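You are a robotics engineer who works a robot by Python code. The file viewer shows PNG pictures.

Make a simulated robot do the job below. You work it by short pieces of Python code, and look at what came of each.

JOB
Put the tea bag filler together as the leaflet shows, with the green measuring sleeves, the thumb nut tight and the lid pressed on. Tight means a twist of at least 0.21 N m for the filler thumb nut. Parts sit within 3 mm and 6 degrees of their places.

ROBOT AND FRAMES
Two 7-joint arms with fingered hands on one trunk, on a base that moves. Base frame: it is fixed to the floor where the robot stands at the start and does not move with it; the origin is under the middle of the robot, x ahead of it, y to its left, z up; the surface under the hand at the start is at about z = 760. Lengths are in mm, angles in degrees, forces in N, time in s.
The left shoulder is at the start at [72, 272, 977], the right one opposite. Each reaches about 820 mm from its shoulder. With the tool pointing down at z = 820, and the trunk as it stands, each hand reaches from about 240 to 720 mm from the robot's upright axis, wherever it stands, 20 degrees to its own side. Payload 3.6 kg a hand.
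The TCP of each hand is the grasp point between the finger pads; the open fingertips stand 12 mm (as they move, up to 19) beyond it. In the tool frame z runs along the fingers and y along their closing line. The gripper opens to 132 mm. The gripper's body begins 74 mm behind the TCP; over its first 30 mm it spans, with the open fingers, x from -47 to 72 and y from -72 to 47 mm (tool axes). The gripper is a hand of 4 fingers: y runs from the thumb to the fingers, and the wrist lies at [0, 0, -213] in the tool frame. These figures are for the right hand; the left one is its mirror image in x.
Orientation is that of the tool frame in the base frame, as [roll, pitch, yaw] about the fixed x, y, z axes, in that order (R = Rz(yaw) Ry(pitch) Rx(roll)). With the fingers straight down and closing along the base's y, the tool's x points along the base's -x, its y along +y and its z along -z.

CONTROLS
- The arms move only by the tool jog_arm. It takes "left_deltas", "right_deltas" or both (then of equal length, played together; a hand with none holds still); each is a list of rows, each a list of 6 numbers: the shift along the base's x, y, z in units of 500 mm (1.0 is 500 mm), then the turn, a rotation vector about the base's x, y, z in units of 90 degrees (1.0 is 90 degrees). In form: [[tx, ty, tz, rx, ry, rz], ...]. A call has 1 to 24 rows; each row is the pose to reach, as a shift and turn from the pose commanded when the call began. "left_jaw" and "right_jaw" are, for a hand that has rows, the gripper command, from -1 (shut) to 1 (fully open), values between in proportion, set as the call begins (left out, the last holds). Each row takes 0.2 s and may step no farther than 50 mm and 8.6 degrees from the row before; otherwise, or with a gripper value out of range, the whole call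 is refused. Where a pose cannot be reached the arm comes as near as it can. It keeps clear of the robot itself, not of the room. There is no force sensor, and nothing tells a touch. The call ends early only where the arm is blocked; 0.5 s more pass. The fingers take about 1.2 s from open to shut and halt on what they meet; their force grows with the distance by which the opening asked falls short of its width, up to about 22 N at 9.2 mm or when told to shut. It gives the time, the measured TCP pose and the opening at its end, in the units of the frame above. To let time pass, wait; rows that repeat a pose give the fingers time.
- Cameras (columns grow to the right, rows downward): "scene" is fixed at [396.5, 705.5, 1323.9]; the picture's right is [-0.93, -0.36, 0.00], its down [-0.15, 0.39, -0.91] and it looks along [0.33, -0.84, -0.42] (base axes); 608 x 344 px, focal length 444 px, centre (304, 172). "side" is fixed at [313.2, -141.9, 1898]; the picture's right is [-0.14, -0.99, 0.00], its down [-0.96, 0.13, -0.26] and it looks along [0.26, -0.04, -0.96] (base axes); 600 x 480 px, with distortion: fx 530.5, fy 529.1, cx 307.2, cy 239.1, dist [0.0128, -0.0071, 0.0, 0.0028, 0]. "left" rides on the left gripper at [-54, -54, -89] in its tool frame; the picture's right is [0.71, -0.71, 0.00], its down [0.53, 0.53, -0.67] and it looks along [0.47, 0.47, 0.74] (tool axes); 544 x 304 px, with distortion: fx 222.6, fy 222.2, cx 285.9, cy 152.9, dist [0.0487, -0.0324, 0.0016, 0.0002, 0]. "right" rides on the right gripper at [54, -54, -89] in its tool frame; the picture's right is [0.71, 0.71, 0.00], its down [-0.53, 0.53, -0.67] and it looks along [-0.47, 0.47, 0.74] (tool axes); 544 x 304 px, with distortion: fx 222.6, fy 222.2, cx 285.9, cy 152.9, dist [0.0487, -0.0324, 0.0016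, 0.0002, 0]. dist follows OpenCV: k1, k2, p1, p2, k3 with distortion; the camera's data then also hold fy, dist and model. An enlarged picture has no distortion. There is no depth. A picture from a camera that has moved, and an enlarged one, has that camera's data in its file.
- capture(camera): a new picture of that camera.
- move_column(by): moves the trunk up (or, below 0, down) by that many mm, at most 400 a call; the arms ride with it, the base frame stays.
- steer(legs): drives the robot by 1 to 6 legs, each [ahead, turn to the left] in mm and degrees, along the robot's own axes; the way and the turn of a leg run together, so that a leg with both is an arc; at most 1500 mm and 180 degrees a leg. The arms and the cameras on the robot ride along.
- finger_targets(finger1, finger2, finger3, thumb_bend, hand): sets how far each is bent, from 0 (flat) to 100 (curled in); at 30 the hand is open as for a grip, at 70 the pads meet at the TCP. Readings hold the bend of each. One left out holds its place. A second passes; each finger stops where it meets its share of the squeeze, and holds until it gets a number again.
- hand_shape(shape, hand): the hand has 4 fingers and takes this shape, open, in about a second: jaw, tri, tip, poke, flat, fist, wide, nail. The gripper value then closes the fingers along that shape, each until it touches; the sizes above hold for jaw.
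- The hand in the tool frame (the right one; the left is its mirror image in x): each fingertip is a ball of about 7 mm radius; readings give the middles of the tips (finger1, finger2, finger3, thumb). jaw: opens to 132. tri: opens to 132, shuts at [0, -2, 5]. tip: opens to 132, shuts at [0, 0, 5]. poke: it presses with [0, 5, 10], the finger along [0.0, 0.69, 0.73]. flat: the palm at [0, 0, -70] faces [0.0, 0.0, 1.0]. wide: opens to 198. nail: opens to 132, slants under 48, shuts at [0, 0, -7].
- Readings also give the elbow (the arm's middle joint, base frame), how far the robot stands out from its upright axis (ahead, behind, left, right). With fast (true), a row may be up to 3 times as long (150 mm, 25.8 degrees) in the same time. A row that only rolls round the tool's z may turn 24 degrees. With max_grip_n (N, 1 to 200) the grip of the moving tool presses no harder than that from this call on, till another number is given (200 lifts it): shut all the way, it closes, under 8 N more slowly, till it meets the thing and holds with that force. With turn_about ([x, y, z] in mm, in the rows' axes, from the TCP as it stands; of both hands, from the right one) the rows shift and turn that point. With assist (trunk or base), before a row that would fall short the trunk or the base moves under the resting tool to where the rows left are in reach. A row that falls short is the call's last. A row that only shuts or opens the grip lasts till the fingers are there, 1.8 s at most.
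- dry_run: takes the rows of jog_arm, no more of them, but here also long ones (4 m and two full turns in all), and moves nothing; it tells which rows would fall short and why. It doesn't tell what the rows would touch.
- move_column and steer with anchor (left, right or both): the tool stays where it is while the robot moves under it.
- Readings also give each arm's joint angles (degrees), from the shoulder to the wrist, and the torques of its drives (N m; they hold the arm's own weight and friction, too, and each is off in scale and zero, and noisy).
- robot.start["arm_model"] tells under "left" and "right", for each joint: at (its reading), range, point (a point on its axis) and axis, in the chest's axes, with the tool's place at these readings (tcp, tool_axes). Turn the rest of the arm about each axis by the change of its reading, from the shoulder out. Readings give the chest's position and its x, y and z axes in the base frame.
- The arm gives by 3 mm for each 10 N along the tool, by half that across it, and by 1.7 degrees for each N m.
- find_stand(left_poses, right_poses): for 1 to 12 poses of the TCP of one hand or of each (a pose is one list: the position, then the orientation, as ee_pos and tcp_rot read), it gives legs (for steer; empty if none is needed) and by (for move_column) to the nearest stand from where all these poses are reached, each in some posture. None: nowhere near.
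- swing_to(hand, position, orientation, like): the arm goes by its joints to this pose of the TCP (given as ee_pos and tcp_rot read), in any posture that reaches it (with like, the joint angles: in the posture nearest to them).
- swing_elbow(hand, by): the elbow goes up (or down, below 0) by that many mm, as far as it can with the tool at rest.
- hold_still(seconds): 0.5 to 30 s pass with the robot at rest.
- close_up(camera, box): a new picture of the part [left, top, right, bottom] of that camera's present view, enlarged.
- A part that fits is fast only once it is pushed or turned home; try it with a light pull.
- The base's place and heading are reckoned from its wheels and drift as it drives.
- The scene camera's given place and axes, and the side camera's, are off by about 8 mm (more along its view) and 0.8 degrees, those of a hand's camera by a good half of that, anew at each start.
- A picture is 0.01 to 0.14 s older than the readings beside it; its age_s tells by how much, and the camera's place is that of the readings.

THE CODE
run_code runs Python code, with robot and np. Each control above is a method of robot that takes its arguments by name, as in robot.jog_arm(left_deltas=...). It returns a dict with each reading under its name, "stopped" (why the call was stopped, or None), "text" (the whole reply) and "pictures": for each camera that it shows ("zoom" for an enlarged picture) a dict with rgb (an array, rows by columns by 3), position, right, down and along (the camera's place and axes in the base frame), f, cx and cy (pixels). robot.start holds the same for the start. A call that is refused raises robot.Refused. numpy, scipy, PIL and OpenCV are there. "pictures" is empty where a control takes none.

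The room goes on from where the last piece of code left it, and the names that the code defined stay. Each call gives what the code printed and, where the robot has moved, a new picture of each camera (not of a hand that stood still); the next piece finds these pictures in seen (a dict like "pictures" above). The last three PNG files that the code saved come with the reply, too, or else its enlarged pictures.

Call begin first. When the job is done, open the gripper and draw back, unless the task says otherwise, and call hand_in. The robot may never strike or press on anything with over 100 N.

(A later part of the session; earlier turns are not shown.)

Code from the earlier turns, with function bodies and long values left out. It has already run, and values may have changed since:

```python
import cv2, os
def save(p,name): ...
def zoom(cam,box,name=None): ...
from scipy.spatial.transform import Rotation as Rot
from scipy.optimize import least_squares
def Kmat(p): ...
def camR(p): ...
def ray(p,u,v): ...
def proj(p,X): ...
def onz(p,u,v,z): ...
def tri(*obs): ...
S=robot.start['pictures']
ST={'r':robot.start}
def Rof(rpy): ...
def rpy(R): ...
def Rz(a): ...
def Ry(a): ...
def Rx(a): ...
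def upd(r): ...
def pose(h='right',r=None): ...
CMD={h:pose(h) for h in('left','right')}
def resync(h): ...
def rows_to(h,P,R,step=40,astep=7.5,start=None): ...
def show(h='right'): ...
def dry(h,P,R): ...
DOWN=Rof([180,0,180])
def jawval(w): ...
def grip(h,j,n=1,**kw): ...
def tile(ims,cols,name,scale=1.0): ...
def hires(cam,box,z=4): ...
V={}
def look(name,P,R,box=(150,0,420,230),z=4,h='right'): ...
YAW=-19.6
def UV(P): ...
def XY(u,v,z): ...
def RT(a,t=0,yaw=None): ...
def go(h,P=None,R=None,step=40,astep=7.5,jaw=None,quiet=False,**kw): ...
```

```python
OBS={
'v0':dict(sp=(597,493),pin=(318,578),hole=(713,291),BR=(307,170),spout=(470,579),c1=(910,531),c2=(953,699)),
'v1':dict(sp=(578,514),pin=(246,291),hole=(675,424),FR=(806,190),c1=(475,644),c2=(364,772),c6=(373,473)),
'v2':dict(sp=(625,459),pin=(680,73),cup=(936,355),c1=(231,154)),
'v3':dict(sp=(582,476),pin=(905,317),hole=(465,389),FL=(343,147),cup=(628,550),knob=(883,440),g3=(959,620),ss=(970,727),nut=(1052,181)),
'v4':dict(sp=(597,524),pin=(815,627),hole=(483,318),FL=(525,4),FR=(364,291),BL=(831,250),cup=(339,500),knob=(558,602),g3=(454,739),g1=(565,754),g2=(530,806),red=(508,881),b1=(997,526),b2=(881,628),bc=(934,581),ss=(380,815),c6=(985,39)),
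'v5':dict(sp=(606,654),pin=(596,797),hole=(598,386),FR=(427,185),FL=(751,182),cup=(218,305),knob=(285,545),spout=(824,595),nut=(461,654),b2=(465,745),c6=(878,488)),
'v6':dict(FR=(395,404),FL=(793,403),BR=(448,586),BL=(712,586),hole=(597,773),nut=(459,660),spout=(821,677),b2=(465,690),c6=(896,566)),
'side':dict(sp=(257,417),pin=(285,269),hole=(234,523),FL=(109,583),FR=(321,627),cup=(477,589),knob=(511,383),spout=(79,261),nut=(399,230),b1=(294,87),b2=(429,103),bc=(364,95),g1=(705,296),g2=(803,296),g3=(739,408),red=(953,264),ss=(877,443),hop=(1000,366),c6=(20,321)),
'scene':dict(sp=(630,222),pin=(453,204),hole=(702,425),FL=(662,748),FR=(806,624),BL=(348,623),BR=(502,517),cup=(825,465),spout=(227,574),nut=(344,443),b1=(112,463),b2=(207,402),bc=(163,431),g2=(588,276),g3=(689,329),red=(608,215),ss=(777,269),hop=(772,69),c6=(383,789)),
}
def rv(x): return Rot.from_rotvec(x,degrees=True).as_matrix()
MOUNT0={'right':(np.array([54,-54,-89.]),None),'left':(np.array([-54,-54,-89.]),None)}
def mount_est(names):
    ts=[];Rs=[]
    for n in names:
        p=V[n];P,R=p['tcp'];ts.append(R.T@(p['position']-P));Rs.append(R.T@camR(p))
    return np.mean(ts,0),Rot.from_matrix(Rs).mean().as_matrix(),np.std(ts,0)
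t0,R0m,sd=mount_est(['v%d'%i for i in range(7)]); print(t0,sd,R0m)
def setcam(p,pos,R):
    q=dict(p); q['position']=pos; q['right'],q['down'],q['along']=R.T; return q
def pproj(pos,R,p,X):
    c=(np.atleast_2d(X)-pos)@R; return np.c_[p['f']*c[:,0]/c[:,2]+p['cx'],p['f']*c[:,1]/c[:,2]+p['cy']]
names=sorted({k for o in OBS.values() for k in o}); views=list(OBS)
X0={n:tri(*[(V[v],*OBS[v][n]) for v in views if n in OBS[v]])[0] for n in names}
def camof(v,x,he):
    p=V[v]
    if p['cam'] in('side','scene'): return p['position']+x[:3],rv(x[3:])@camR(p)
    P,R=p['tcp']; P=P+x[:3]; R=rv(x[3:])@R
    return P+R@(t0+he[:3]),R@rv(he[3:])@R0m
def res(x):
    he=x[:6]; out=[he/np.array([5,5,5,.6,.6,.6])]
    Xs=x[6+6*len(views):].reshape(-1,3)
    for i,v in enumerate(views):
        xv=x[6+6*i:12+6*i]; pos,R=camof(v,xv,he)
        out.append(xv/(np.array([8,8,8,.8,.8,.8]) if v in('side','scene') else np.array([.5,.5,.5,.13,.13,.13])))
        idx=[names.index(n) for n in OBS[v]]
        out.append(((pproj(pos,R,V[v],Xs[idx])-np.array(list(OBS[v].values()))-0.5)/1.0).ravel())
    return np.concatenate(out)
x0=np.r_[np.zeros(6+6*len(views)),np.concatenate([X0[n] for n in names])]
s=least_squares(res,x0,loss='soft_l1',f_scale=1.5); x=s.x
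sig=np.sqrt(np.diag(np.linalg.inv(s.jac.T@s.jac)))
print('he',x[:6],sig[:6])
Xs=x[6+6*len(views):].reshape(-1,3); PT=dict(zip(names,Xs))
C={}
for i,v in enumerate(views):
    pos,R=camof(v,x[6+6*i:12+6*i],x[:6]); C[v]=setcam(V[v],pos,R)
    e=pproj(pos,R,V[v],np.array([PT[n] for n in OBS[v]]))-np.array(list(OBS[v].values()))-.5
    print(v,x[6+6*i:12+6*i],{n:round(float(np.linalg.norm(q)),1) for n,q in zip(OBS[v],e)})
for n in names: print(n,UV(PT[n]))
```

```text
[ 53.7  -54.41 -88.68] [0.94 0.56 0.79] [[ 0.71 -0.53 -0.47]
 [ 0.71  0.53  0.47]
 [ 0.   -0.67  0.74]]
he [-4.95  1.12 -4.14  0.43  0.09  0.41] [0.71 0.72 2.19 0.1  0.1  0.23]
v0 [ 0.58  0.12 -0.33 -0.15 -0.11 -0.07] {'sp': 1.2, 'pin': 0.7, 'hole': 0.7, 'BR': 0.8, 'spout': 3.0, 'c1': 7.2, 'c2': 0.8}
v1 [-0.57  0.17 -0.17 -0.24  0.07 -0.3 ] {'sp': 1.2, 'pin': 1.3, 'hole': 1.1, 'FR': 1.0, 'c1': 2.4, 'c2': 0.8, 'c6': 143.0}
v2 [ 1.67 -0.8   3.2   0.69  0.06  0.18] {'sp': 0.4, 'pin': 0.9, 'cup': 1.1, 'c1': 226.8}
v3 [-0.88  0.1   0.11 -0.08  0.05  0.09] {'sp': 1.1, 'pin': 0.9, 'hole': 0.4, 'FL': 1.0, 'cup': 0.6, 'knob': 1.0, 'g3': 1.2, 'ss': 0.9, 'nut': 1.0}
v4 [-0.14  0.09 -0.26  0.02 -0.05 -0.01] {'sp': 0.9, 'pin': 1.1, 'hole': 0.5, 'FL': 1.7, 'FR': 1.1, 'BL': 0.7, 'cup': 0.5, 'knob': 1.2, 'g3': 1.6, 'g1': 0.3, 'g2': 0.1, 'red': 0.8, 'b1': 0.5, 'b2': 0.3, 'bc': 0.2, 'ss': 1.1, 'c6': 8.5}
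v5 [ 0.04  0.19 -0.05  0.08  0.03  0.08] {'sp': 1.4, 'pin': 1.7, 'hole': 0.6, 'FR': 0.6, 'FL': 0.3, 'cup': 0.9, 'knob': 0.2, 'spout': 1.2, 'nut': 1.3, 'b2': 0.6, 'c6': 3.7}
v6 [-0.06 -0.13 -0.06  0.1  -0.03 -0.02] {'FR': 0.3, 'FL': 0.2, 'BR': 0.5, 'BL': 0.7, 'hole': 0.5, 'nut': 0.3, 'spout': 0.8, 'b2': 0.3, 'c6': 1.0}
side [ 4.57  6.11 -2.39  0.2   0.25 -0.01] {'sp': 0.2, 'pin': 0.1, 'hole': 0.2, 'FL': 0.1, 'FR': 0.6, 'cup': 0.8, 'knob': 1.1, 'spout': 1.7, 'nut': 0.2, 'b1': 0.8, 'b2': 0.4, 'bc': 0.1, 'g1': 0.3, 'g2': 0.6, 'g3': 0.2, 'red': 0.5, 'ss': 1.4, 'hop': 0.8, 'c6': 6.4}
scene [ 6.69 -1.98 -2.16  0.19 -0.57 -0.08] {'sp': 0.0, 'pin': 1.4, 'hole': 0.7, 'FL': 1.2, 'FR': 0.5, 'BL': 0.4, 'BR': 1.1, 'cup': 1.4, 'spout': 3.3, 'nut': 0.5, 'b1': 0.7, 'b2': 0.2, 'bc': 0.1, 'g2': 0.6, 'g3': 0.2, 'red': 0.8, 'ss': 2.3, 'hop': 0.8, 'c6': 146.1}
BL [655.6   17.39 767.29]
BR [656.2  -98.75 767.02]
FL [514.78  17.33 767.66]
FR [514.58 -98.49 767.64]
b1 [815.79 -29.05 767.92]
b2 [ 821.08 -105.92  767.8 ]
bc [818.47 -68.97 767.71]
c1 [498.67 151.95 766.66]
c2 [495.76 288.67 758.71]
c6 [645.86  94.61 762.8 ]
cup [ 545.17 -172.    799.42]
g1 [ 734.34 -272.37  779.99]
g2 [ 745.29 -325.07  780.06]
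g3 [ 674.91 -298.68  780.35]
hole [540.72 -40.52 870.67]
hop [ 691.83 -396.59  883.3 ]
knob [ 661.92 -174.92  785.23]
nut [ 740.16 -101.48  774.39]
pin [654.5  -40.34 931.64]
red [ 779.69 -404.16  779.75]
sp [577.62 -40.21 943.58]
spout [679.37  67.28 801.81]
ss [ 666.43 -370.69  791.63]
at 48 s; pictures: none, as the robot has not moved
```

```python
from scipy.ndimage import map_coordinates, gaussian_filter
for v in OBS:
    for k in('c1','c2','c6'): OBS[v].pop(k,None)
OBS['v0']['c2']=(953,699);OBS['v1']['c2']=(364,772)
OBS['v0']['c1']=(910,531);OBS['v1']['c1']=(475,644)
t0=np.array([54,-54,-89.])
def tcp_avg(p):
    P,R=p['tcp']; Rc=camR(p)@R0m.T; Ra=Rot.from_matrix([R,Rc]).mean().as_matrix()
    return (P+p['position']-Ra@t0)/2,Ra
def camof(v,x,he):
    p=V[v]
    if p['cam'] in('side','scene'): return p['position']+x[:3],rv(x[3:])@camR(p)
    P,R=TA[v]; P=P+x[:3]; R=rv(x[3:])@R
    return P+R@(t0+he[:3]),R@rv(he[3:])@R0m
def runBA():
    global names,views,TA,PT,C,HE,FIX
    names=sorted({k for o in OBS.values() for k in o}); views=list(OBS)
    TA={v:tcp_avg(V[v]) for v in views if V[v]['cam']=='right'}
    X0={n:tri(*[(V[v],*OBS[v][n]) for v in views if n in OBS[v]])[0] for n in names}
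    x0=np.r_[np.zeros(6+6*len(views)),np.concatenate([X0[n] for n in names])]
    s=least_squares(res,x0,loss='soft_l1',f_scale=1.5); x=s.x
    sig=np.sqrt(np.diag(np.linalg.inv(s.jac.T@s.jac)))
    print('he',x[:6],sig[:6]); HE=x[:6].copy()
    Xs=x[6+6*len(views):].reshape(-1,3); PT=dict(zip(names,Xs)); C={}; FIX={}
    for i,v in enumerate(views):
        pos,R=camof(v,x[6+6*i:12+6*i],x[:6]); C[v]=setcam(V[v],pos,R)
        if v in('side','scene'): FIX[v]=(pos,R)
        e=pproj(pos,R,V[v],np.array([PT[n] for n in OBS[v]]))-np.array(list(OBS[v].values()))-.5
        print(v,x[6+6*i:12+6*i],'rms %.2f'%np.sqrt((e**2).sum(1).mean()),{n:round(float(np.linalg.norm(q)),1) for n,q in zip(OBS[v],e) if np.linalg.norm(q)>1.8})
runBA()
for n in names: print(n,UV(PT[n]))
def P2(p,X): return pproj(np.array(p['position']),camR(p),p,X)-0.5   # array index coordinates
def circ(c,r,n=(0,0,1),N=90,arc=(0,360)):
    n=np.array(n,float);n/=np.linalg.norm(n); a=XY(1,0,0)-n*(XY(1,0,0)@n); a/=np.linalg.norm(a); b=np.cross(n,a)
    th=np.radians(np.linspace(arc[0],arc[1],N,endpoint=False)); return np.array(c)+r*(np.outer(np.cos(th),a)+np.outer(np.sin(th),b))
def edges(p,pts,nrm,w):
    if 'sm' not in p: p['sm']=gaussian_filter(np.sqrt(p['rgb'].astype(np.float32)+4)*16,(0.8,0.8,0))
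    s=np.arange(-w-1,w+1.01,0.25); Q=pts[:,None]+nrm[:,None]*s[None,:,None]; tg=np.c_[-nrm[:,1],nrm[:,0]]
    I=0
    for k in(-1.5,0,1.5):
        Qk=Q+k*tg[:,None]; I=I+np.stack([map_coordinates(p['sm'][...,c],[Qk[...,1],Qk[...,0]],order=1,mode='nearest') for c in range(3)],-1)/3
    G=np.linalg.norm(I[:,4:]-I[:,:-4],axis=-1); ss=s[2:-2]
    k=(G*np.exp(-0.5*(ss/(1.2*w))**2)).argmax(1); g=G[np.arange(len(k)),k]
    H,W=p['rgb'].shape[:2]
    ok=(k>1)&(k<len(ss)-2)&(g>2.5)&(pts[:,0]>3)&(pts[:,0]<W-3)&(pts[:,1]>3)&(pts[:,1]<H-3)
    return pts+nrm*ss[k][:,None],ok,g
def fitcurves(model,x0,ws=(6,4,2.5,2),prior=None,verbose=True):
    # model(x) -> list of (picture, Nx3 polyline points)
    x=np.array(x0,float)
    for w in ws:
        D=[]
        for p,X in model(x):
            q=P2(p,X); t=np.gradient(q,axis=0); t/=np.linalg.norm(t,axis=1)[:,None]+1e-9; n=np.c_[t[:,1],-t[:,0]]
            e,ok,g=edges(p,q,n,w); D.append((e,n,ok))
        def f(x):
            o=[((P2(p,X)-e)*n).sum(1)[ok] for (p,X),(e,n,ok) in zip(model(x),D)]
            if prior is not None: o.append(prior(x))
            return np.concatenate(o)
        s=least_squares(f,x,loss='cauchy',f_scale=max(0.5,w/4)); x=s.x
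    r=f(x)
    if verbose: print('   n',len(r),'of',sum(len(d[2]) for d in D),'med %.2f'%np.median(abs(r)),'inl %.2f'%(abs(r)<1).mean(),end=' ')
    return x
def overlay(p,curves,name=None,pad=40,scale=2,crop=True,dots=True):
    im=cv2.resize(p['rgb'],None,fx=scale,fy=scale,interpolation=cv2.INTER_CUBIC); qs=[P2(p,X) for X in curves]
    for q in qs:
        for a in (q+.5)*scale-.5: cv2.circle(im,(int(round(a[0])),int(round(a[1]))),1,(255,0,255),-1)
    if crop:
        q=np.vstack(qs); l,t=np.maximum(q.min(0)-pad,0); r,b=q.max(0)+pad; im=im[int(t*scale):int(b*scale),int(l*scale):int(r*scale)]
    if name: save(im,name)
    return im
CI={}
for n,r0,vs in [('hole',11.5,'v0 v1 v3 v4 v5 side scene'),('spout',17.5,'v0 v5 side scene'),('cup',23,'v2 v3 v4 v5 side scene'),('g3',12.5,'v3 v4 side scene'),('g1',12.5,'v4 side'),('g2',12.5,'v4 side scene'),('hop',39,'side scene'),('bc',13,'v4 side scene'),('b1',3.3,'v4 side scene'),('b2',4.2,'v4 v5 side scene')]:
    x=fitcurves(lambda x:[(C[v],circ(x[:3],x[3])) for v in vs.split()],np.r_[PT[n],r0],ws=(4,3,2,2)); CI[n]=x; print(n,UV(x[:3]),'D',2*x[3])
overlay(C['side'],[circ(x[:3],x[3],N=40) for x in CI.values()],'a.png',scale=1.5)
overlay(C['v4'],[circ(x[:3],x[3],N=40) for x in CI.values()],'b.png',scale=1.5)
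```

```text
he [-5.62 -0.11 -3.1   0.22  0.05  0.18] [0.65 0.69 2.25 0.09 0.09 0.22]
v0 [ 0.11  0.17  0.29 -0.03 -0.03  0.02] rms 1.03 {'spout': 2.3}
v1 [-0.01 -0.08 -0.54  0.04  0.07 -0.01] rms 0.99 {'sp': 1.9}
v2 [ 0.32  0.03  0.5   0.07 -0.01  0.04] rms 2.54 {'sp': 4.1}
v3 [-0.28 -0.26  0.22 -0.06 -0.02  0.04] rms 0.73 {}
v4 [-0.11 -0.02 -0.1   0.04 -0.   -0.09] rms 0.92 {}
v5 [-0.03  0.34 -0.17  0.    0.04  0.01] rms 1.02 {'sp': 2.1}
v6 [-0.   -0.17 -0.15  0.02  0.03 -0.02] rms 0.49 {}
side [ 2.33  5.24 -3.33  0.19  0.13  0.18] rms 0.64 {}
scene [ 2.68 -2.07 -7.02 -0.06 -0.61  0.15] rms 1.02 {'spout': 2.3, 'ss': 1.8}
BL [655.46  17.22 767.64]
BR [655.73 -98.21 768.01]
FL [514.87  16.67 767.73]
FR [514.83 -98.76 768.24]
b1 [815.72 -28.66 768.67]
b2 [ 821.16 -105.32  768.88]
bc [818.51 -68.53 768.62]
c1 [493.8  156.7  763.69]
c2 [494.44 280.76 766.54]
cup [ 545.85 -172.52  799.74]
g1 [ 734.92 -271.74  781.39]
g2 [ 745.97 -324.21  781.75]
g3 [ 675.69 -298.14  781.76]
hole [540.71 -40.92 870.67]
hop [ 692.73 -395.74  884.89]
knob [ 662.39 -174.78  785.97]
nut [ 740.21 -101.15  775.25]
pin [654.37 -40.43 931.64]
red [ 780.48 -402.9   781.86]
sp [577.74 -40.58 943.07]
spout [678.68  67.27 802.35]
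ss [ 667.45 -370.05  793.07]
   n 602 of 630 med 0.50 inl 0.76 hole [540.91 -40.82 871.37] D 24.42543505285243
   n 307 of 360 med 0.54 inl 0.72 spout [677.62  66.33 802.62] D 32.882989236816506
   n 518 of 540 med 0.25 inl 0.93 cup [ 545.72 -172.01  801.55] D 45.87618185776865
   n 360 of 360 med 0.25 inl 1.00 g3 [ 675.48 -297.9   782.57] D 22.72979419106116
   n 180 of 180 med 0.25 inl 1.00 g1 [ 735.48 -272.07  782.87] D 22.615617531043444
   n 270 of 270 med 0.25 inl 0.99 g2 [ 746.35 -325.11  782.51] D 22.650236534285323
   n 161 of 180 med 0.64 inl 0.71 hop [ 692.8  -396.69  886.41] D 77.08754878364415
   n 270 of 270 med 0.03 inl 1.00 bc [818.62 -68.65 768.57] D 28.725862730912716
   n 270 of 270 med 0.24 inl 1.00 b1 [816.03 -28.84 768.53] D 6.496618639147392
   n 360 of 360 med 0.25 inl 1.00 b2 [ 821.18 -105.52  768.69] D 8.218921872428115
at 48 s; pictures: a.png, b.png
```

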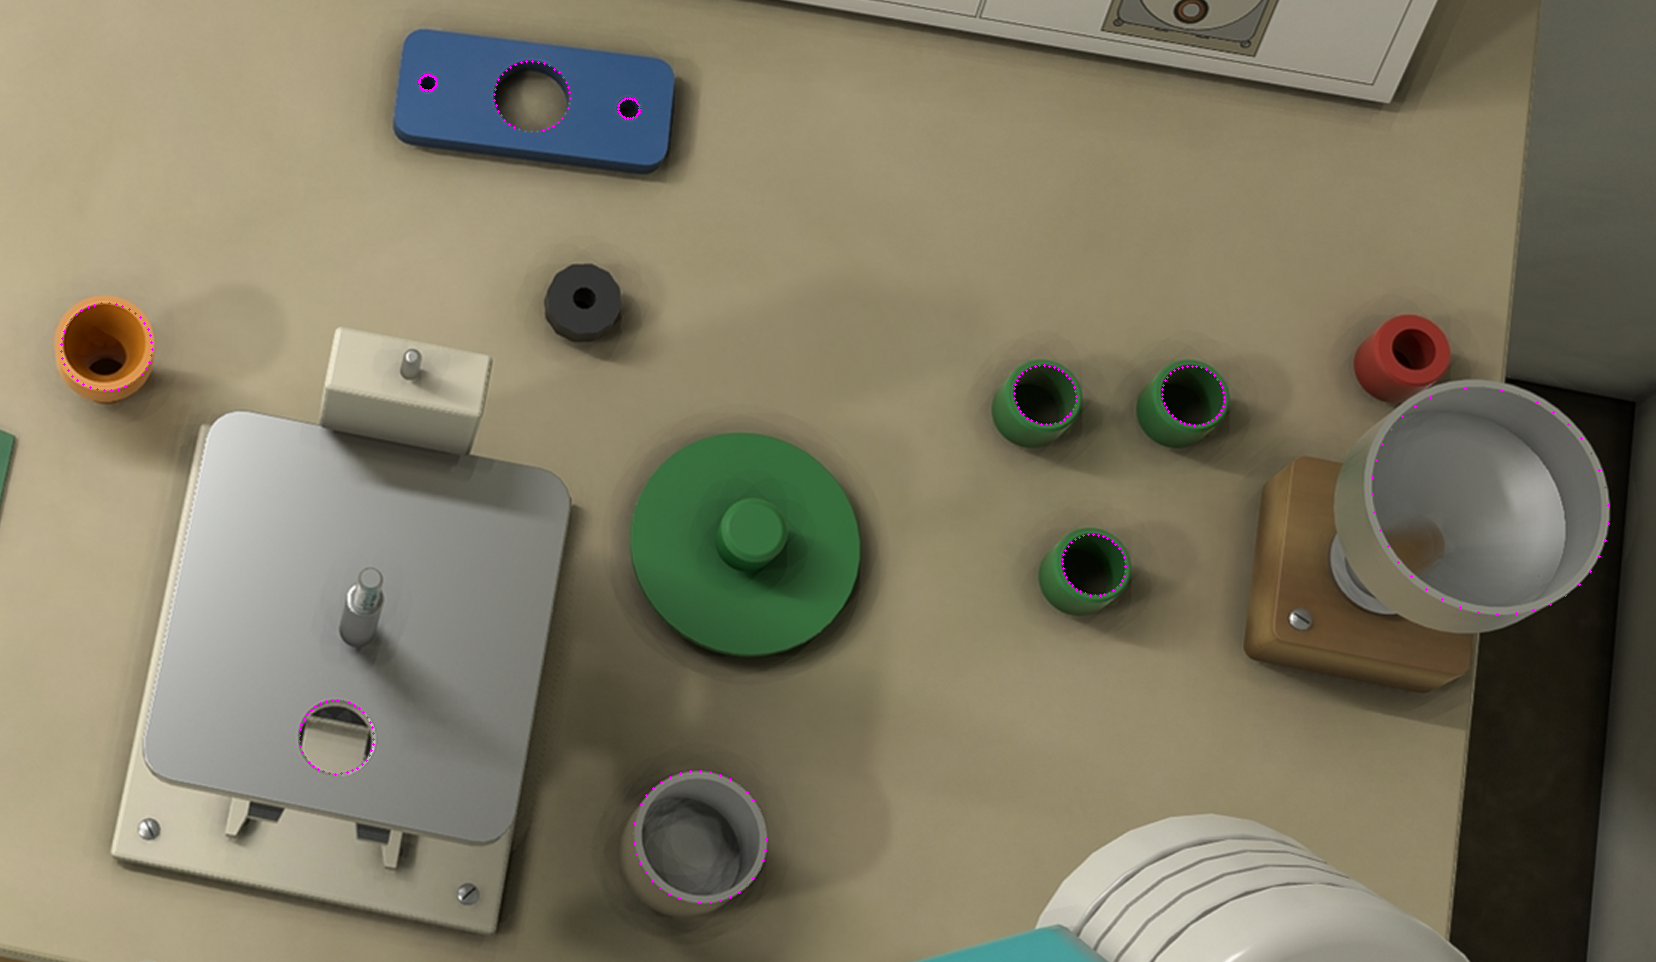

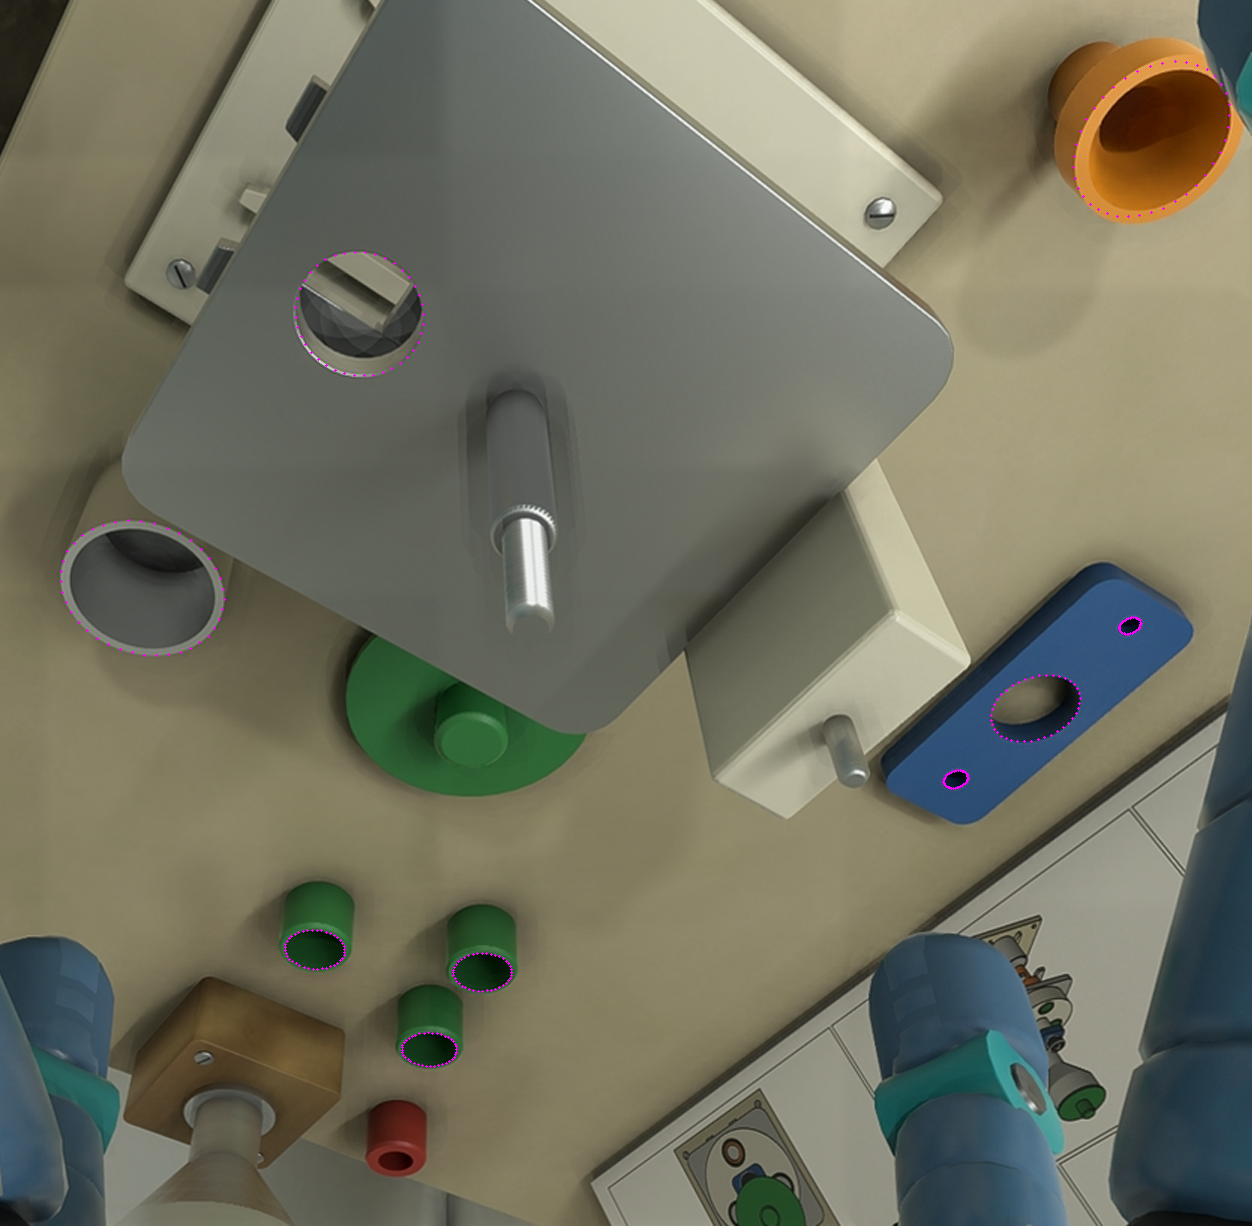

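```python
def T(*o):
    X,e=tri(*[(C[v],u+.5,w+.5) for v,u,w in o]); return UV(X),e
def onpl(p,u,v,axis,val):
    o,w=ray(p,u+.5,v+.5); o=UV(o);w=UV(w); return o+w*(val-o[axis])/w[axis]
print('fork R outer top',*T(('v6',508,656),('v5',517,262),('scene',790,486)))
print('fork R inner top',*T(('v6',547,656),('v5',552,262),('scene',776,492)))
print('fork L inner top',*T(('v6',651,657),('v5',644,262),('scene',742,520)))
print('fork L outer top',*T(('v6',691,657),('v5',679,262),('scene',729,528)))
print('fork L outer bot',*T(('v6',691,642),('v5',679,257),('scene',729,540)))
print('deck front top',onpl(C['v5'],600,304,2,871.2),onpl(C['v6'],600,754,2,871.2))
u=onpl(C['v5'],600,304,2,871.2)[0]
print('deck front',onpl(C['v6'],600,754,0,u),onpl(C['v6'],600,726,0,u))
print('deck sides',onpl(C['v5'],395,450,2,871.2),onpl(C['v5'],798,450,2,871.2))
def crop(p,box,s,name=None,grid=20):
    l,t,r,b=box; im=cv2.resize(p['rgb'][t:b,l:r],None,fx=s,fy=s,interpolation=cv2.INTER_CUBIC)
    if grid:
        for x in range(-(-l//grid)*grid,r,grid):
            X=int((x-l+.5)*s); cv2.line(im,(X,0),(X,6),(255,255,0),1); cv2.putText(im,str(x),(X-10,17),0,.35,(255,255,0),1)
        for y in range(-(-t//grid)*grid,b,grid):
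            Y=int((y-t+.5)*s); cv2.line(im,(0,Y),(6,Y),(255,255,0),1); cv2.putText(im,str(y),(8,Y+4),0,.35,(255,255,0),1)
    if name: save(im,name)
    return im
crop(C['v6'],(470,380,900,790),2.5,'a.png')
crop(C['scene'],(160,400,420,700),3.5,'b.png')
```

```text
fork R outer top [513.94 -64.61 844.96] [0.25 0.28 0.44]
fork R inner top [514.24 -54.5  845.45] [0.35 0.23 0.45]
fork L inner top [514.33 -27.5  845.23] [0.08 0.02 0.07]
fork L outer top [514.26 -17.33 845.64] [0.35 0.04 0.36]
fork L outer bot [513.99 -17.   841.38] [0.08 0.34 0.29]
deck front top [515.98 -41.34 871.2 ] [512.13 -41.4  871.2 ]
deck front [515.98 -41.18 870.41] [515.98 -41.04 863.22]
deck sides [ 561.35 -102.36  871.2 ] [561.84  20.53 871.2 ]
at 48 s; pictures: a.png, b.png
```

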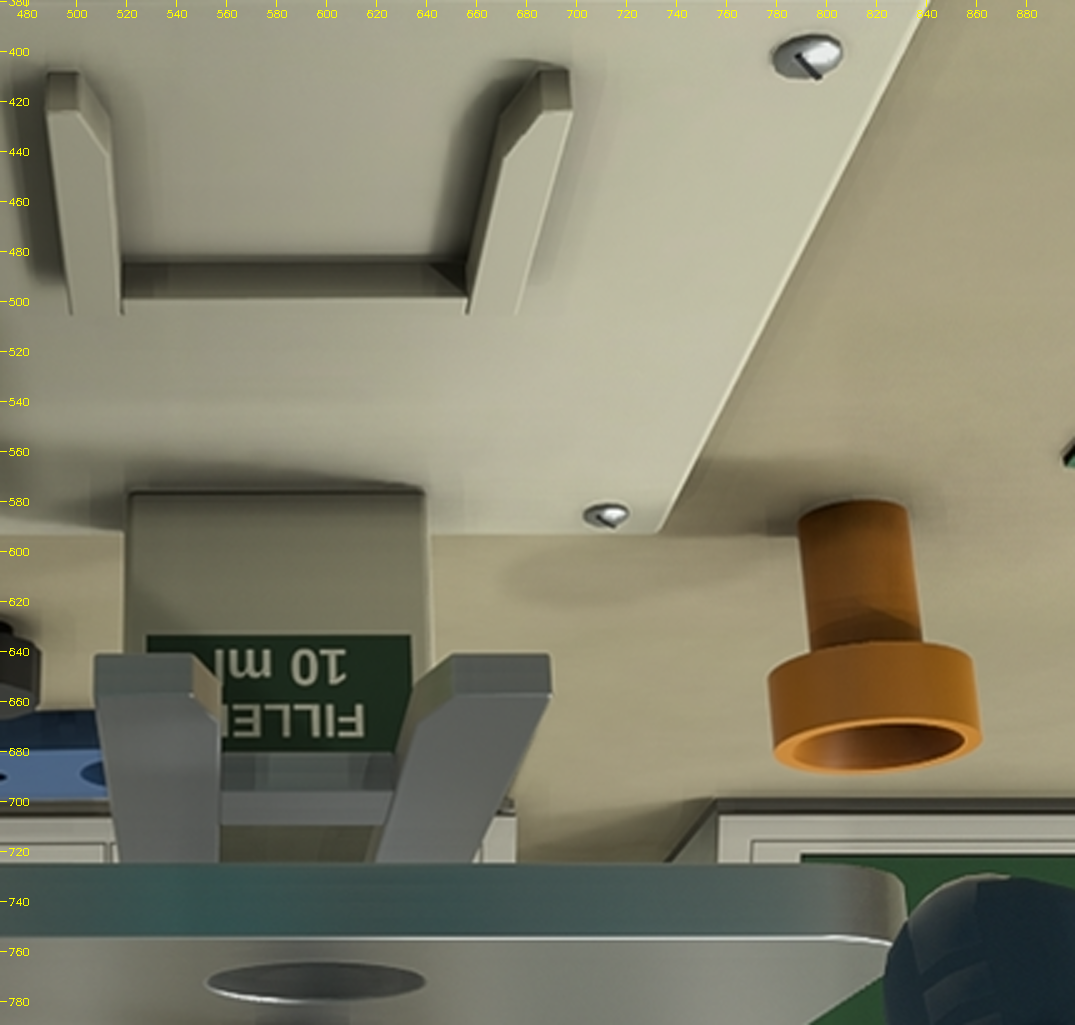

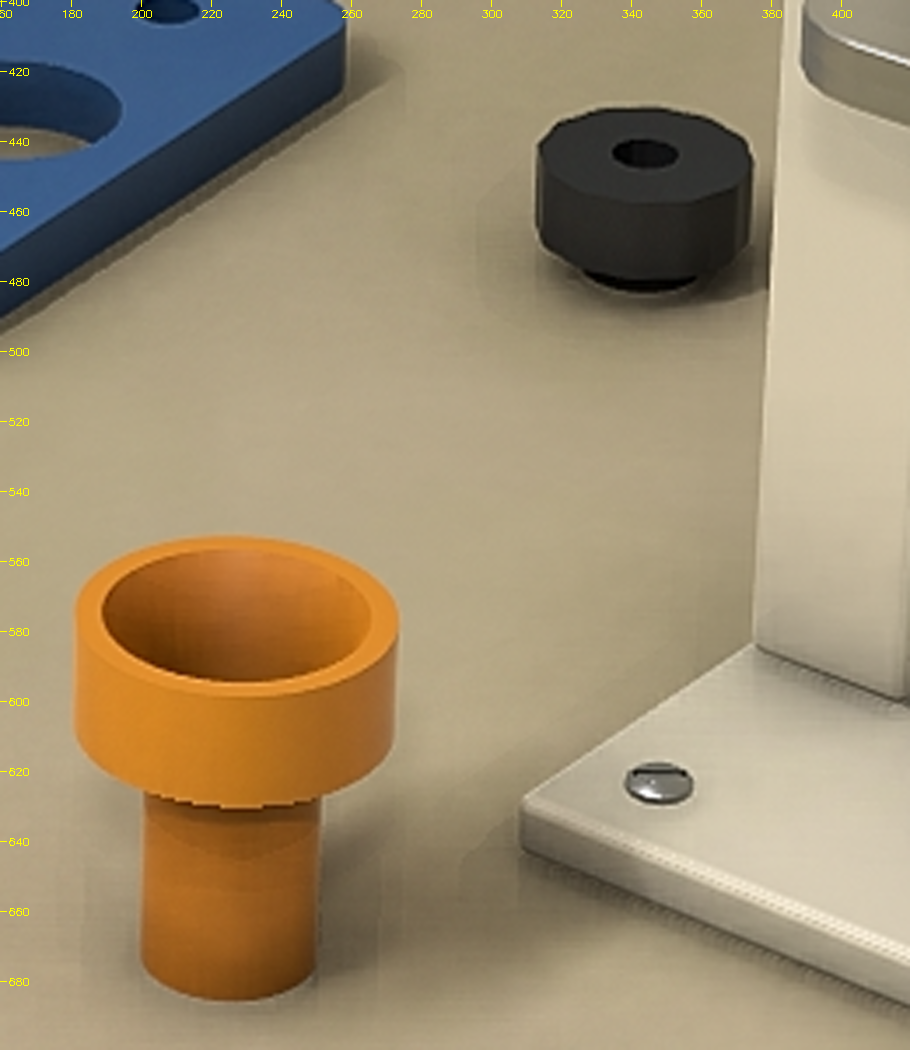

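```python
def pc(v,pts): return np.array(pts)
# spout: x=(u,v,ztop,Rout,Rin)
vs=['v4','v5','v6','side','scene']
x=fitcurves(lambda x:[(C[v],circ(XY(*x[:3]),x[4])) for v in vs],[678.7,67.3,802.5,18,15.3],ws=(4,3,2,2)); print('spout inner',x)
SP=x
def nearz(p,c,r,u,v):
    # z of the near point of a vertical cylinder (centre c in uv, radius r) seen at pixel
    o,w=ray(p,u+.5,v+.5);o=UV(o);w=UV(w); d=o[:2]-c[:2]; a=w[:2]@w[:2];b=d@w[:2];cc=d@d-r*r
    t=(-b-np.sqrt(b*b-a*cc))/a; return (o+w*t)[2]
def side_r(p,c,u,v):
    o,w=ray(p,u+.5,v+.5);o=UV(o);w=UV(w); d=c[:2]-o[:2]; return (w[0]*d[1]-w[1]*d[0])/np.linalg.norm(w[:2])
cs=C['scene']
print('collar r',side_r(cs,SP,181.2,585),side_r(cs,SP,273.2,585),'tube r',side_r(cs,SP,200.3,660),side_r(cs,SP,250.6,660))
print('z',nearz(cs,SP,18,226,598.6),nearz(cs,SP,18,226,630),nearz(cs,SP,10,225,685.2))
c6=C['v6']
print('v6 z',nearz(c6,SP,18,821,667),nearz(c6,SP,18,819,636),nearz(c6,SP,10,812,579))
print('slot', onpl(c6,558,664,2,845.3),onpl(c6,635,664,2,845.3),onpl(c6,557.5,696,2,845.3),onpl(c6,626,696,2,845.3),onpl(c6,590,709.5,2,845.3))
print('U',*T(('v6',489,423),('scene',768,643),('v5',503,198)),*T(('v6',698,423),('scene',694,707),('v5',676,196)))
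for z in (766.5,):
    print('U floor',onpl(c6,519,484,2,z),onpl(c6,657,484,2,z),onpl(c6,489,408,2,z),onpl(c6,697,407,2,z))
print('plate corner',*T(('v6',843,373),('scene',676,779),('v5',788,146)))
print('table edge',onpl(c6,600,248,2,760.5),onpl(C['v5'],600,12,2,760.5))
```

```text
n 432 of 450 med 0.25 inl 1.00 spout inner [  679.07    67.32   802.73 -1036.25    14.83]
collar r -17.839384678914126 17.862467965290417 tube r -9.801249419784542 9.98693844306773
z 802.4791722040627 788.5873556599774 758.7838800817342
v6 z 802.8227080384296 788.810784371941 758.8012579586626
slot [520.58 -51.65 845.3 ] [520.49 -31.15 845.3 ] [553.04 -51.5  845.3 ] [552.92 -30.94 845.3 ] [569.28 -41.04 845.3 ]
U [518.28 -71.6  771.6 ] [0.65 0.92 0.33] [517.7  -10.37 772.04] [0.68 1.02 0.49]
U floor [565.94 -64.45 766.5 ] [565.95 -16.97 766.5 ] [519.42 -71.88 766.5 ] [518.97 -10.47 766.5 ]
plate corner [503.43  28.13 765.3 ] [0.37 0.71 0.46]
table edge [461.11 -42.04 760.5 ] [464.76 -38.48 760.5 ]
at 48 s; pictures: none, as the robot has not moved
```

```python
ZT=758.8
go('right',XY(440,-41,1000),RT(315,20))
go('right',XY(480,-41,1020),RT(250,30))
go('right',XY(520,-41,1020),RT(180,48))
def fing(h='right',**kw):
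    r=upd(robot.finger_targets(hand=h,**kw)); print('w',r[h+'_width'],'bend',r[h+'_bend'],'tips',r[h+'_fingertips']); return r
def fixed(cam,P,half=60,z=None):
    # sharp picture of the fixed camera around a base-frame point, with the calibrated pose
    p0=setcam(S[cam],*FIX[cam]); c=proj(p0,P); d=(np.array(P)-p0['position'])@p0['along']; hp=half*p0['f']/d
    W,H=(608,344) if cam=='scene' else (600,480)
    z=z or min(6,H/(2*hp)*(1.9 if cam=='scene' else 1))
    b=(max(0,c[0]-hp),max(0,c[1]-hp),min(W,c[0]+hp),min(H,c[1]+hp))
    return setcam(hires(cam,b,z),*FIX[cam])
ims=[]
for b in (100,85):
    fing(finger1=b,finger3=b,finger2=58,thumb_bend=58)
    ims.append(fixed('scene',pose()[0]+XY(-30,0,30),90))
tile(ims,2,'a.png')
```

```text
right t 48.9 uvz [ 439.65  -41.95 1001.4 ] err [-0.35 -0.95  1.4 ] aerr 0.44 w 130.9 q [127.2, 65.6, -66.6, 119.9, -67.7, 104.1, -120.8]
right t 51.0 uvz [ 479.23  -42.51 1021.1 ] err [-0.77 -1.51  1.1 ] aerr 0.44 w 130.9 q [132.9, 67.2, -73.8, 119.4, -76.8, 102.3, -60.3]
right t 53.4 uvz [ 520.78  -42.36 1021.  ] err [ 0.78 -1.36  1.  ] aerr 0.55 w 130.9 q [131.6, 67.6, -77.6, 127.1, -96.8, 101.6, 12.8]
w 30.1 bend [55.0, 52.0, 54.0, 57.0] tips [[29.8, 0.1, 8.0], [-0.1, 35.0, 9.6], [-30.8, -0.9, 7.1], [0.4, -33.5, 8.0]]
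w 14.3 bend [74.0, 57.0, 74.0, 57.0] tips [[4.4, 0.0, -3.4], [0.0, 27.6, 6.6], [-5.7, -0.4, -2.5], [0.2, -28.2, 5.0]]
at 56 s; pictures: scene, right, side, a.png
```

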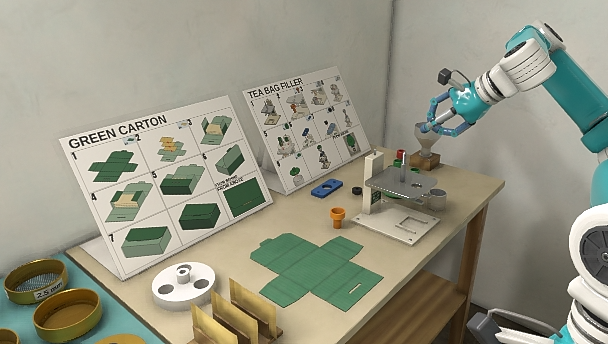

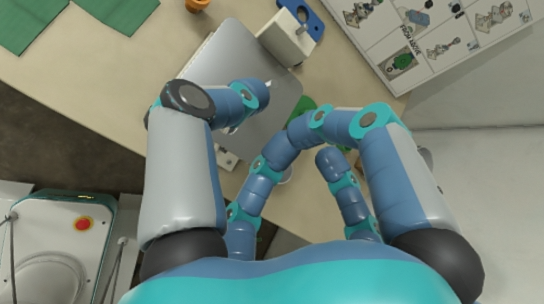

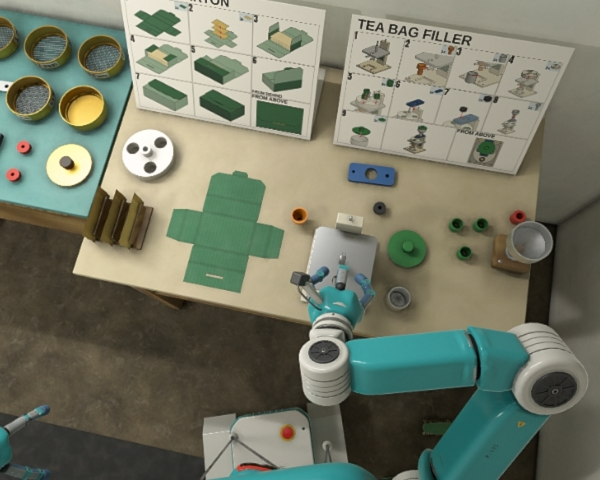

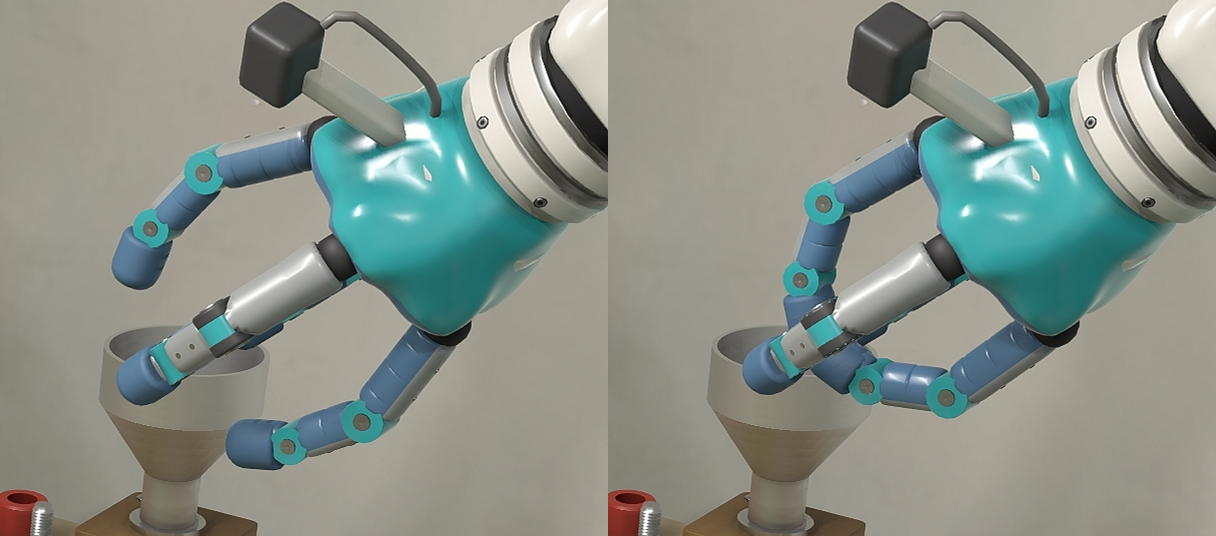

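```python
def wait(s=0.5,h='right',v=True):
    r=upd(robot.hold_still(seconds=s))
    if v: print('w',r[h+'_width'],'bend',r[h+'_bend'],'tips',r[h+'_fingertips'])
    return r
ims=[]
fing(finger1=20); wait(1); fing(finger3=100); wait(2)
ims.append(fixed('scene',pose()[0]+XY(-30,0,30),90))
fing(finger3=30); wait(1)
r=upd(robot.hand_shape(shape='fist',hand='right')); wait(1.5)
ims.append(fixed('scene',pose()[0]+XY(-30,0,30),90))
fing(finger2=58,thumb_bend=58); wait(2)
ims.append(fixed('scene',pose()[0]+XY(-30,0,30),90))
tile(ims,2,'a.png')
```

```text
w 39.0 bend [45.0, 57.0, 85.0, 57.0] tips [[45.9, -0.2, 8.7], [0.0, 27.6, 6.6], [11.1, -0.1, -15.1], [0.2, -28.2, 5.0]]
w 73.3 bend [19.0, 57.0, 85.0, 57.0] tips [[83.3, -0.3, 0.1], [0.0, 27.6, 6.6], [11.1, -0.1, -15.1], [0.2, -28.2, 5.0]]
w 73.4 bend [20.0, 57.0, 98.0, 57.0] tips [[83.4, 0.1, -0.9], [0.0, 27.6, 6.6], [18.0, 0.0, -35.3], [0.2, -28.2, 5.0]]
w 72.1 bend [20.0, 57.0, 100.0, 57.0] tips [[82.7, 0.5, -0.4], [0.0, 27.6, 6.6], [17.7, 0.0, -39.7], [0.2, -28.2, 5.0]]
w 72.1 bend [20.0, 57.0, 77.0, 57.0] tips [[82.7, 0.5, -0.4], [0.0, 27.6, 6.6], [-3.2, 0.3, -7.9], [0.2, -28.2, 5.0]]
w 72.1 bend [20.0, 57.0, 49.0, 57.0] tips [[82.7, 0.5, -0.4], [0.0, 27.6, 6.6], [-40.4, 0.5, 7.1], [0.2, -28.2, 5.0]]
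w 0.0 bend [78.0, 76.0, 78.0, 95.0] tips [[4.0, -0.4, -10.4], [-0.1, 5.7, -10.5], [-4.2, -0.1, -11.6], [0.0, 6.4, -22.7]]
w 0.0 bend [79.0, 62.0, 80.0, 100.0] tips [[5.6, -0.1, -16.1], [0.1, 22.3, 0.7], [-4.6, 0.1, -16.2], [-0.1, 3.2, -25.9]]
w 28.9 bend [100.0, 57.0, 100.0, 57.0] tips [[7.2, 0.3, -60.1], [-0.4, 28.8, 5.3], [-5.7, -0.1, -59.8], [-0.2, -11.8, -18.3]]
at 70 s; pictures: scene, right, side, a.png
```

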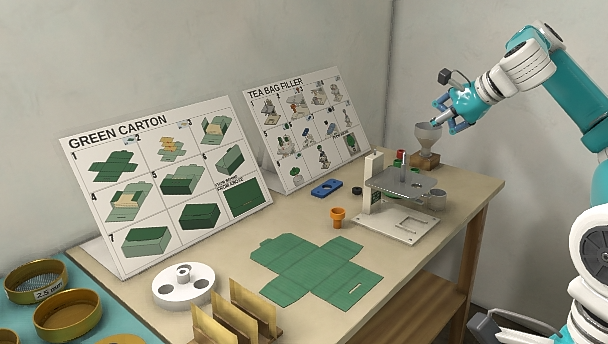

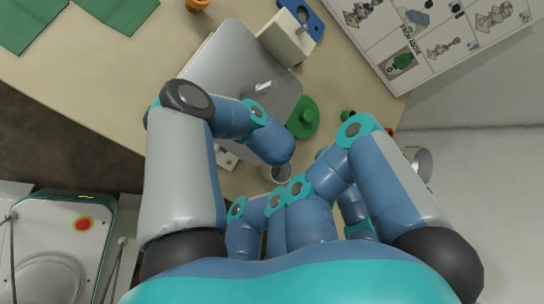

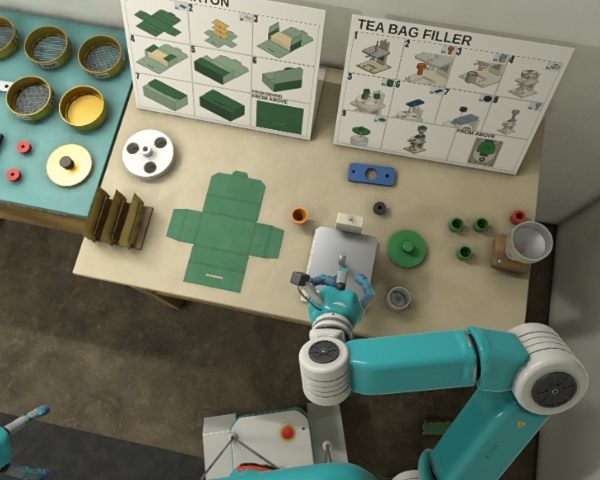

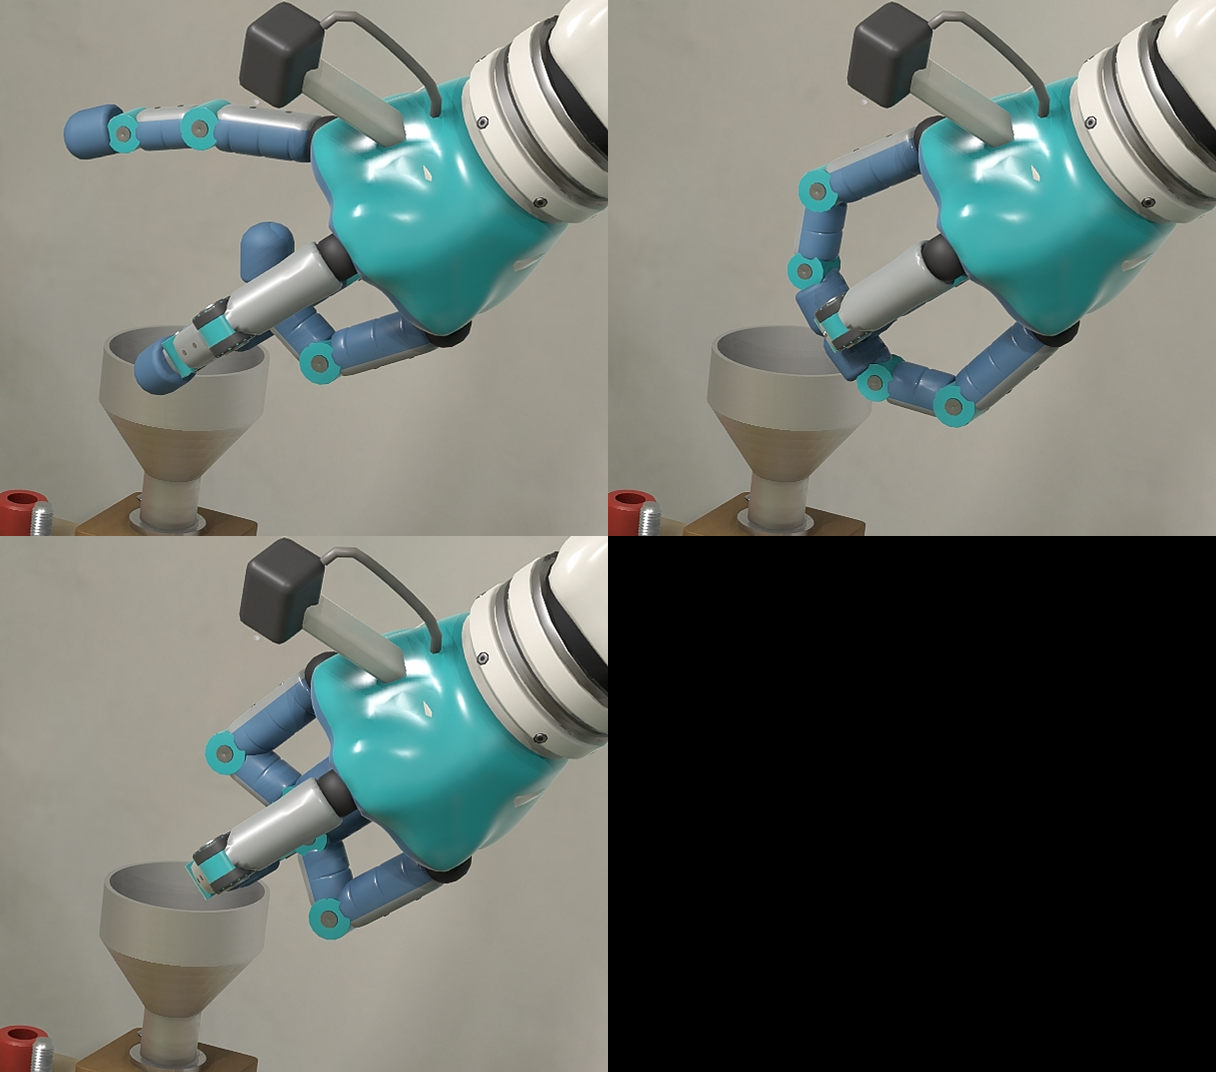

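```python
upd(robot.hand_shape(shape='jaw',hand='right')); wait(1.5); grip('right',1); 
fing(finger1=0,finger3=100); wait(3); fing(finger2=55,thumb_bend=55); wait(1)
print(dry('right',XY(490,-41,832),RT(180,60)))
print(dry('right',XY(530,-41,832),RT(180,60)))
print(dry('right',XY(679,67,772),RT(180,60,YAW-35)))
print(ST['r']['chest position'],ST['r']['trunk travel left (down, up)'])
```

```text
w 131.8 bend [30.0, 30.0, 30.0, 30.0] tips [[71.8, 0.3, 4.4], [0.1, 72.4, 5.6], [-72.2, 0.0, 4.9], [0.4, -72.9, 5.3]]
right width 131.8 bend [30.0, 30.0, 30.0, 30.0] tips [[71.8, 0.3, 4.4], [0.1, 72.4, 5.6], [-72.2, 0.0, 4.9], [0.4, -72.9, 5.3]]
w 108.2 bend [0.0, 30.0, 55.0, 30.0] tips [[97.8, 0.1, -11.0], [0.1, 72.4, 5.6], [-29.3, -0.5, 9.4], [0.4, -72.9, 5.3]]
w 108.3 bend [0.0, 30.0, 100.0, 31.0] tips [[97.8, 0.1, -11.0], [0.1, 72.4, 5.6], [16.8, 0.3, -38.8], [0.4, -72.9, 5.3]]
w 89.8 bend [0.0, 47.0, 100.0, 55.0] tips [[97.8, 0.1, -11.0], [0.1, 42.6, 9.6], [16.8, 0.3, -38.8], [0.0, -32.3, 5.2]]
w 89.3 bend [0.0, 55.0, 100.0, 55.0] tips [[97.8, 0.1, -11.0], [0.2, 32.2, 5.9], [16.8, 0.3, -38.8], [0.3, -30.4, 4.7]]
every row is in reach
right fingertips at the last pose, as now bent (base frame): [[484.0, -217.0, 923.0], [442.0, -236.0, 829.0], [424.0, -196.0, 866.0], [462.0, -177.0, 830.0]]
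every row is in reach
right fingertips at the last pose, as now bent (base frame): [[522.0, -231.0, 923.0], [480.0, -250.0, 829.0], [461.0, -209.0, 866.0], [500.0, -190.0, 830.0]]
every row is in reach
right fingertips at the last pose, as now bent (base frame): [[685.0, -198.0, 863.0], [639.0, -189.0, 769.0], [647.0, -145.0, 806.0], [690.0, -152.0, 770.0]]
[53.6, -7.8, 950.8] [-225.0, 451.0]
at 79 s; pictures: scene, right, side
```

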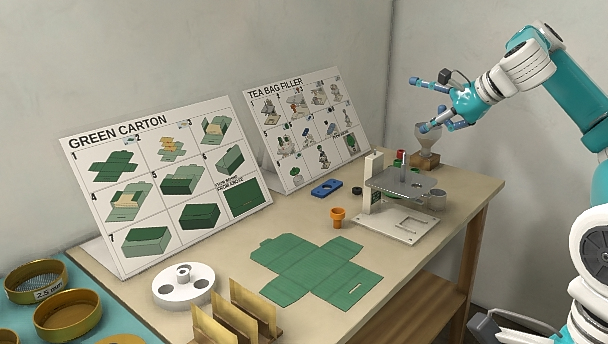

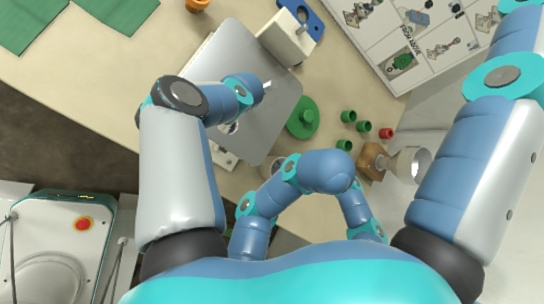

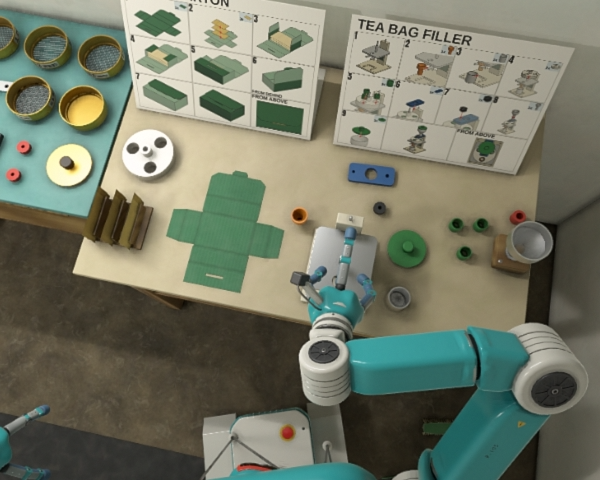

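```python
def handcam(p,he=None):
    he=HE if he is None else he
    P,R=tcp_avg(p); return setcam(p,P+R@(t0+he[:3]),R@rv(he[3:])@R0m)
def marks(p,name,pts=None):
    im=p['rgb'].copy()
    for n,X in (pts or PT).items():
        if (X-p['position'])@p['along']<20: continue
        a=P2(p,X)[0]
        if 0<a[0]<im.shape[1] and 0<a[1]<im.shape[0]:
            cv2.circle(im,(int(round(a[0])),int(round(a[1]))),1,(255,0,255),-1); cv2.putText(im,n,(int(a[0])+8,int(a[1])-8),0,.45,(255,0,255),1); print(n,a.round(1),end='; ')
    print(); save(im,name)
fing(finger2=30,thumb_bend=30); fing(finger3=30); wait(2)
look('v8',XY(500,40,940),RT(180,62))
marks(handcam(V['v8']),'a.png')
look('v9',XY(520,110,880),RT(190,75,YAW-10))
marks(handcam(V['v9']),'b.png')
```

```text
w 103.8 bend [0.0, 36.0, 100.0, 34.0] tips [[97.8, 0.1, -11.0], [-0.4, 62.8, 6.8], [16.8, 0.3, -38.8], [0.6, -64.7, 7.4]]
w 108.3 bend [0.0, 30.0, 74.0, 31.0] tips [[97.8, 0.1, -11.0], [-1.0, 72.4, 6.2], [-6.7, -0.3, -5.0], [-0.9, -73.4, 5.4]]
w 108.4 bend [0.0, 30.0, 31.0, 20.0] tips [[97.8, 0.1, -11.0], [-1.0, 72.4, 6.2], [-72.5, 0.1, 5.5], [-0.9, -73.4, 5.4]]
right t 84.4 uvz [498.57  37.63 939.6 ] err [-1.43 -2.37 -0.4 ] aerr 0.61 w 108.3 q [133.7, 43.6, -94.3, 130.2, -113.1, 103.8, 39.9]
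v8 (926, 1079, 3) 12.6 meas-cmd [-2.35 -1.56 -0.3 ] [-0.25 -0.44  0.02]
BL [442.1 341.2]; BR [650.  523.3]; FL [263.  675.8]; FR [541.6 837.7]; b1 [648.5 166. ]; b2 [750.3 274.2]; bc [703.3 224.8]; cup [757.1 843.2]; g1 [917.  586.8]; g2 [967.3 620.5]; g3 [927.2 706.3]; hole [667.5 656.5]; knob [793.1 599.9]; nut [716.  378.6]; pin [961.3 243.5]; red [1034.7  640.3]; sp [970.4 459. ]; spout [409.2 142.9]; ss [1011.1  780.7]; 
right t 86.6 uvz [519.53 108.14 880.6 ] err [-0.47 -1.86  0.6 ] aerr 0.56 w 108.3 q [136.5, 16.1, -112.5, 108.1, -112.7, 102.9, 44.9]
v9 (926, 1079, 3) 12.0 meas-cmd [-1.07 -1.49  1.1 ] [-0.02 -0.27  0.49]
BL [500.1 466.3]; BR [672.6 623.2]; FL [428.3 872.8]; b1 [610.6 263.7]; b2 [692.5 362.5]; bc [655.3 318.1]; g1 [848.6 642.3]; g2 [880.2 665.1]; g3 [873.9 752.6]; hole [891.8 804.8]; knob [788.9 678.3]; nut [695.7 470.7]; pin [1072.5  392.3]; red [916.8 671.6]; spout [493.3 272. ]; ss [936.9 806.8];
at 87 s; pictures: scene, right, side, a.png, b.png
```

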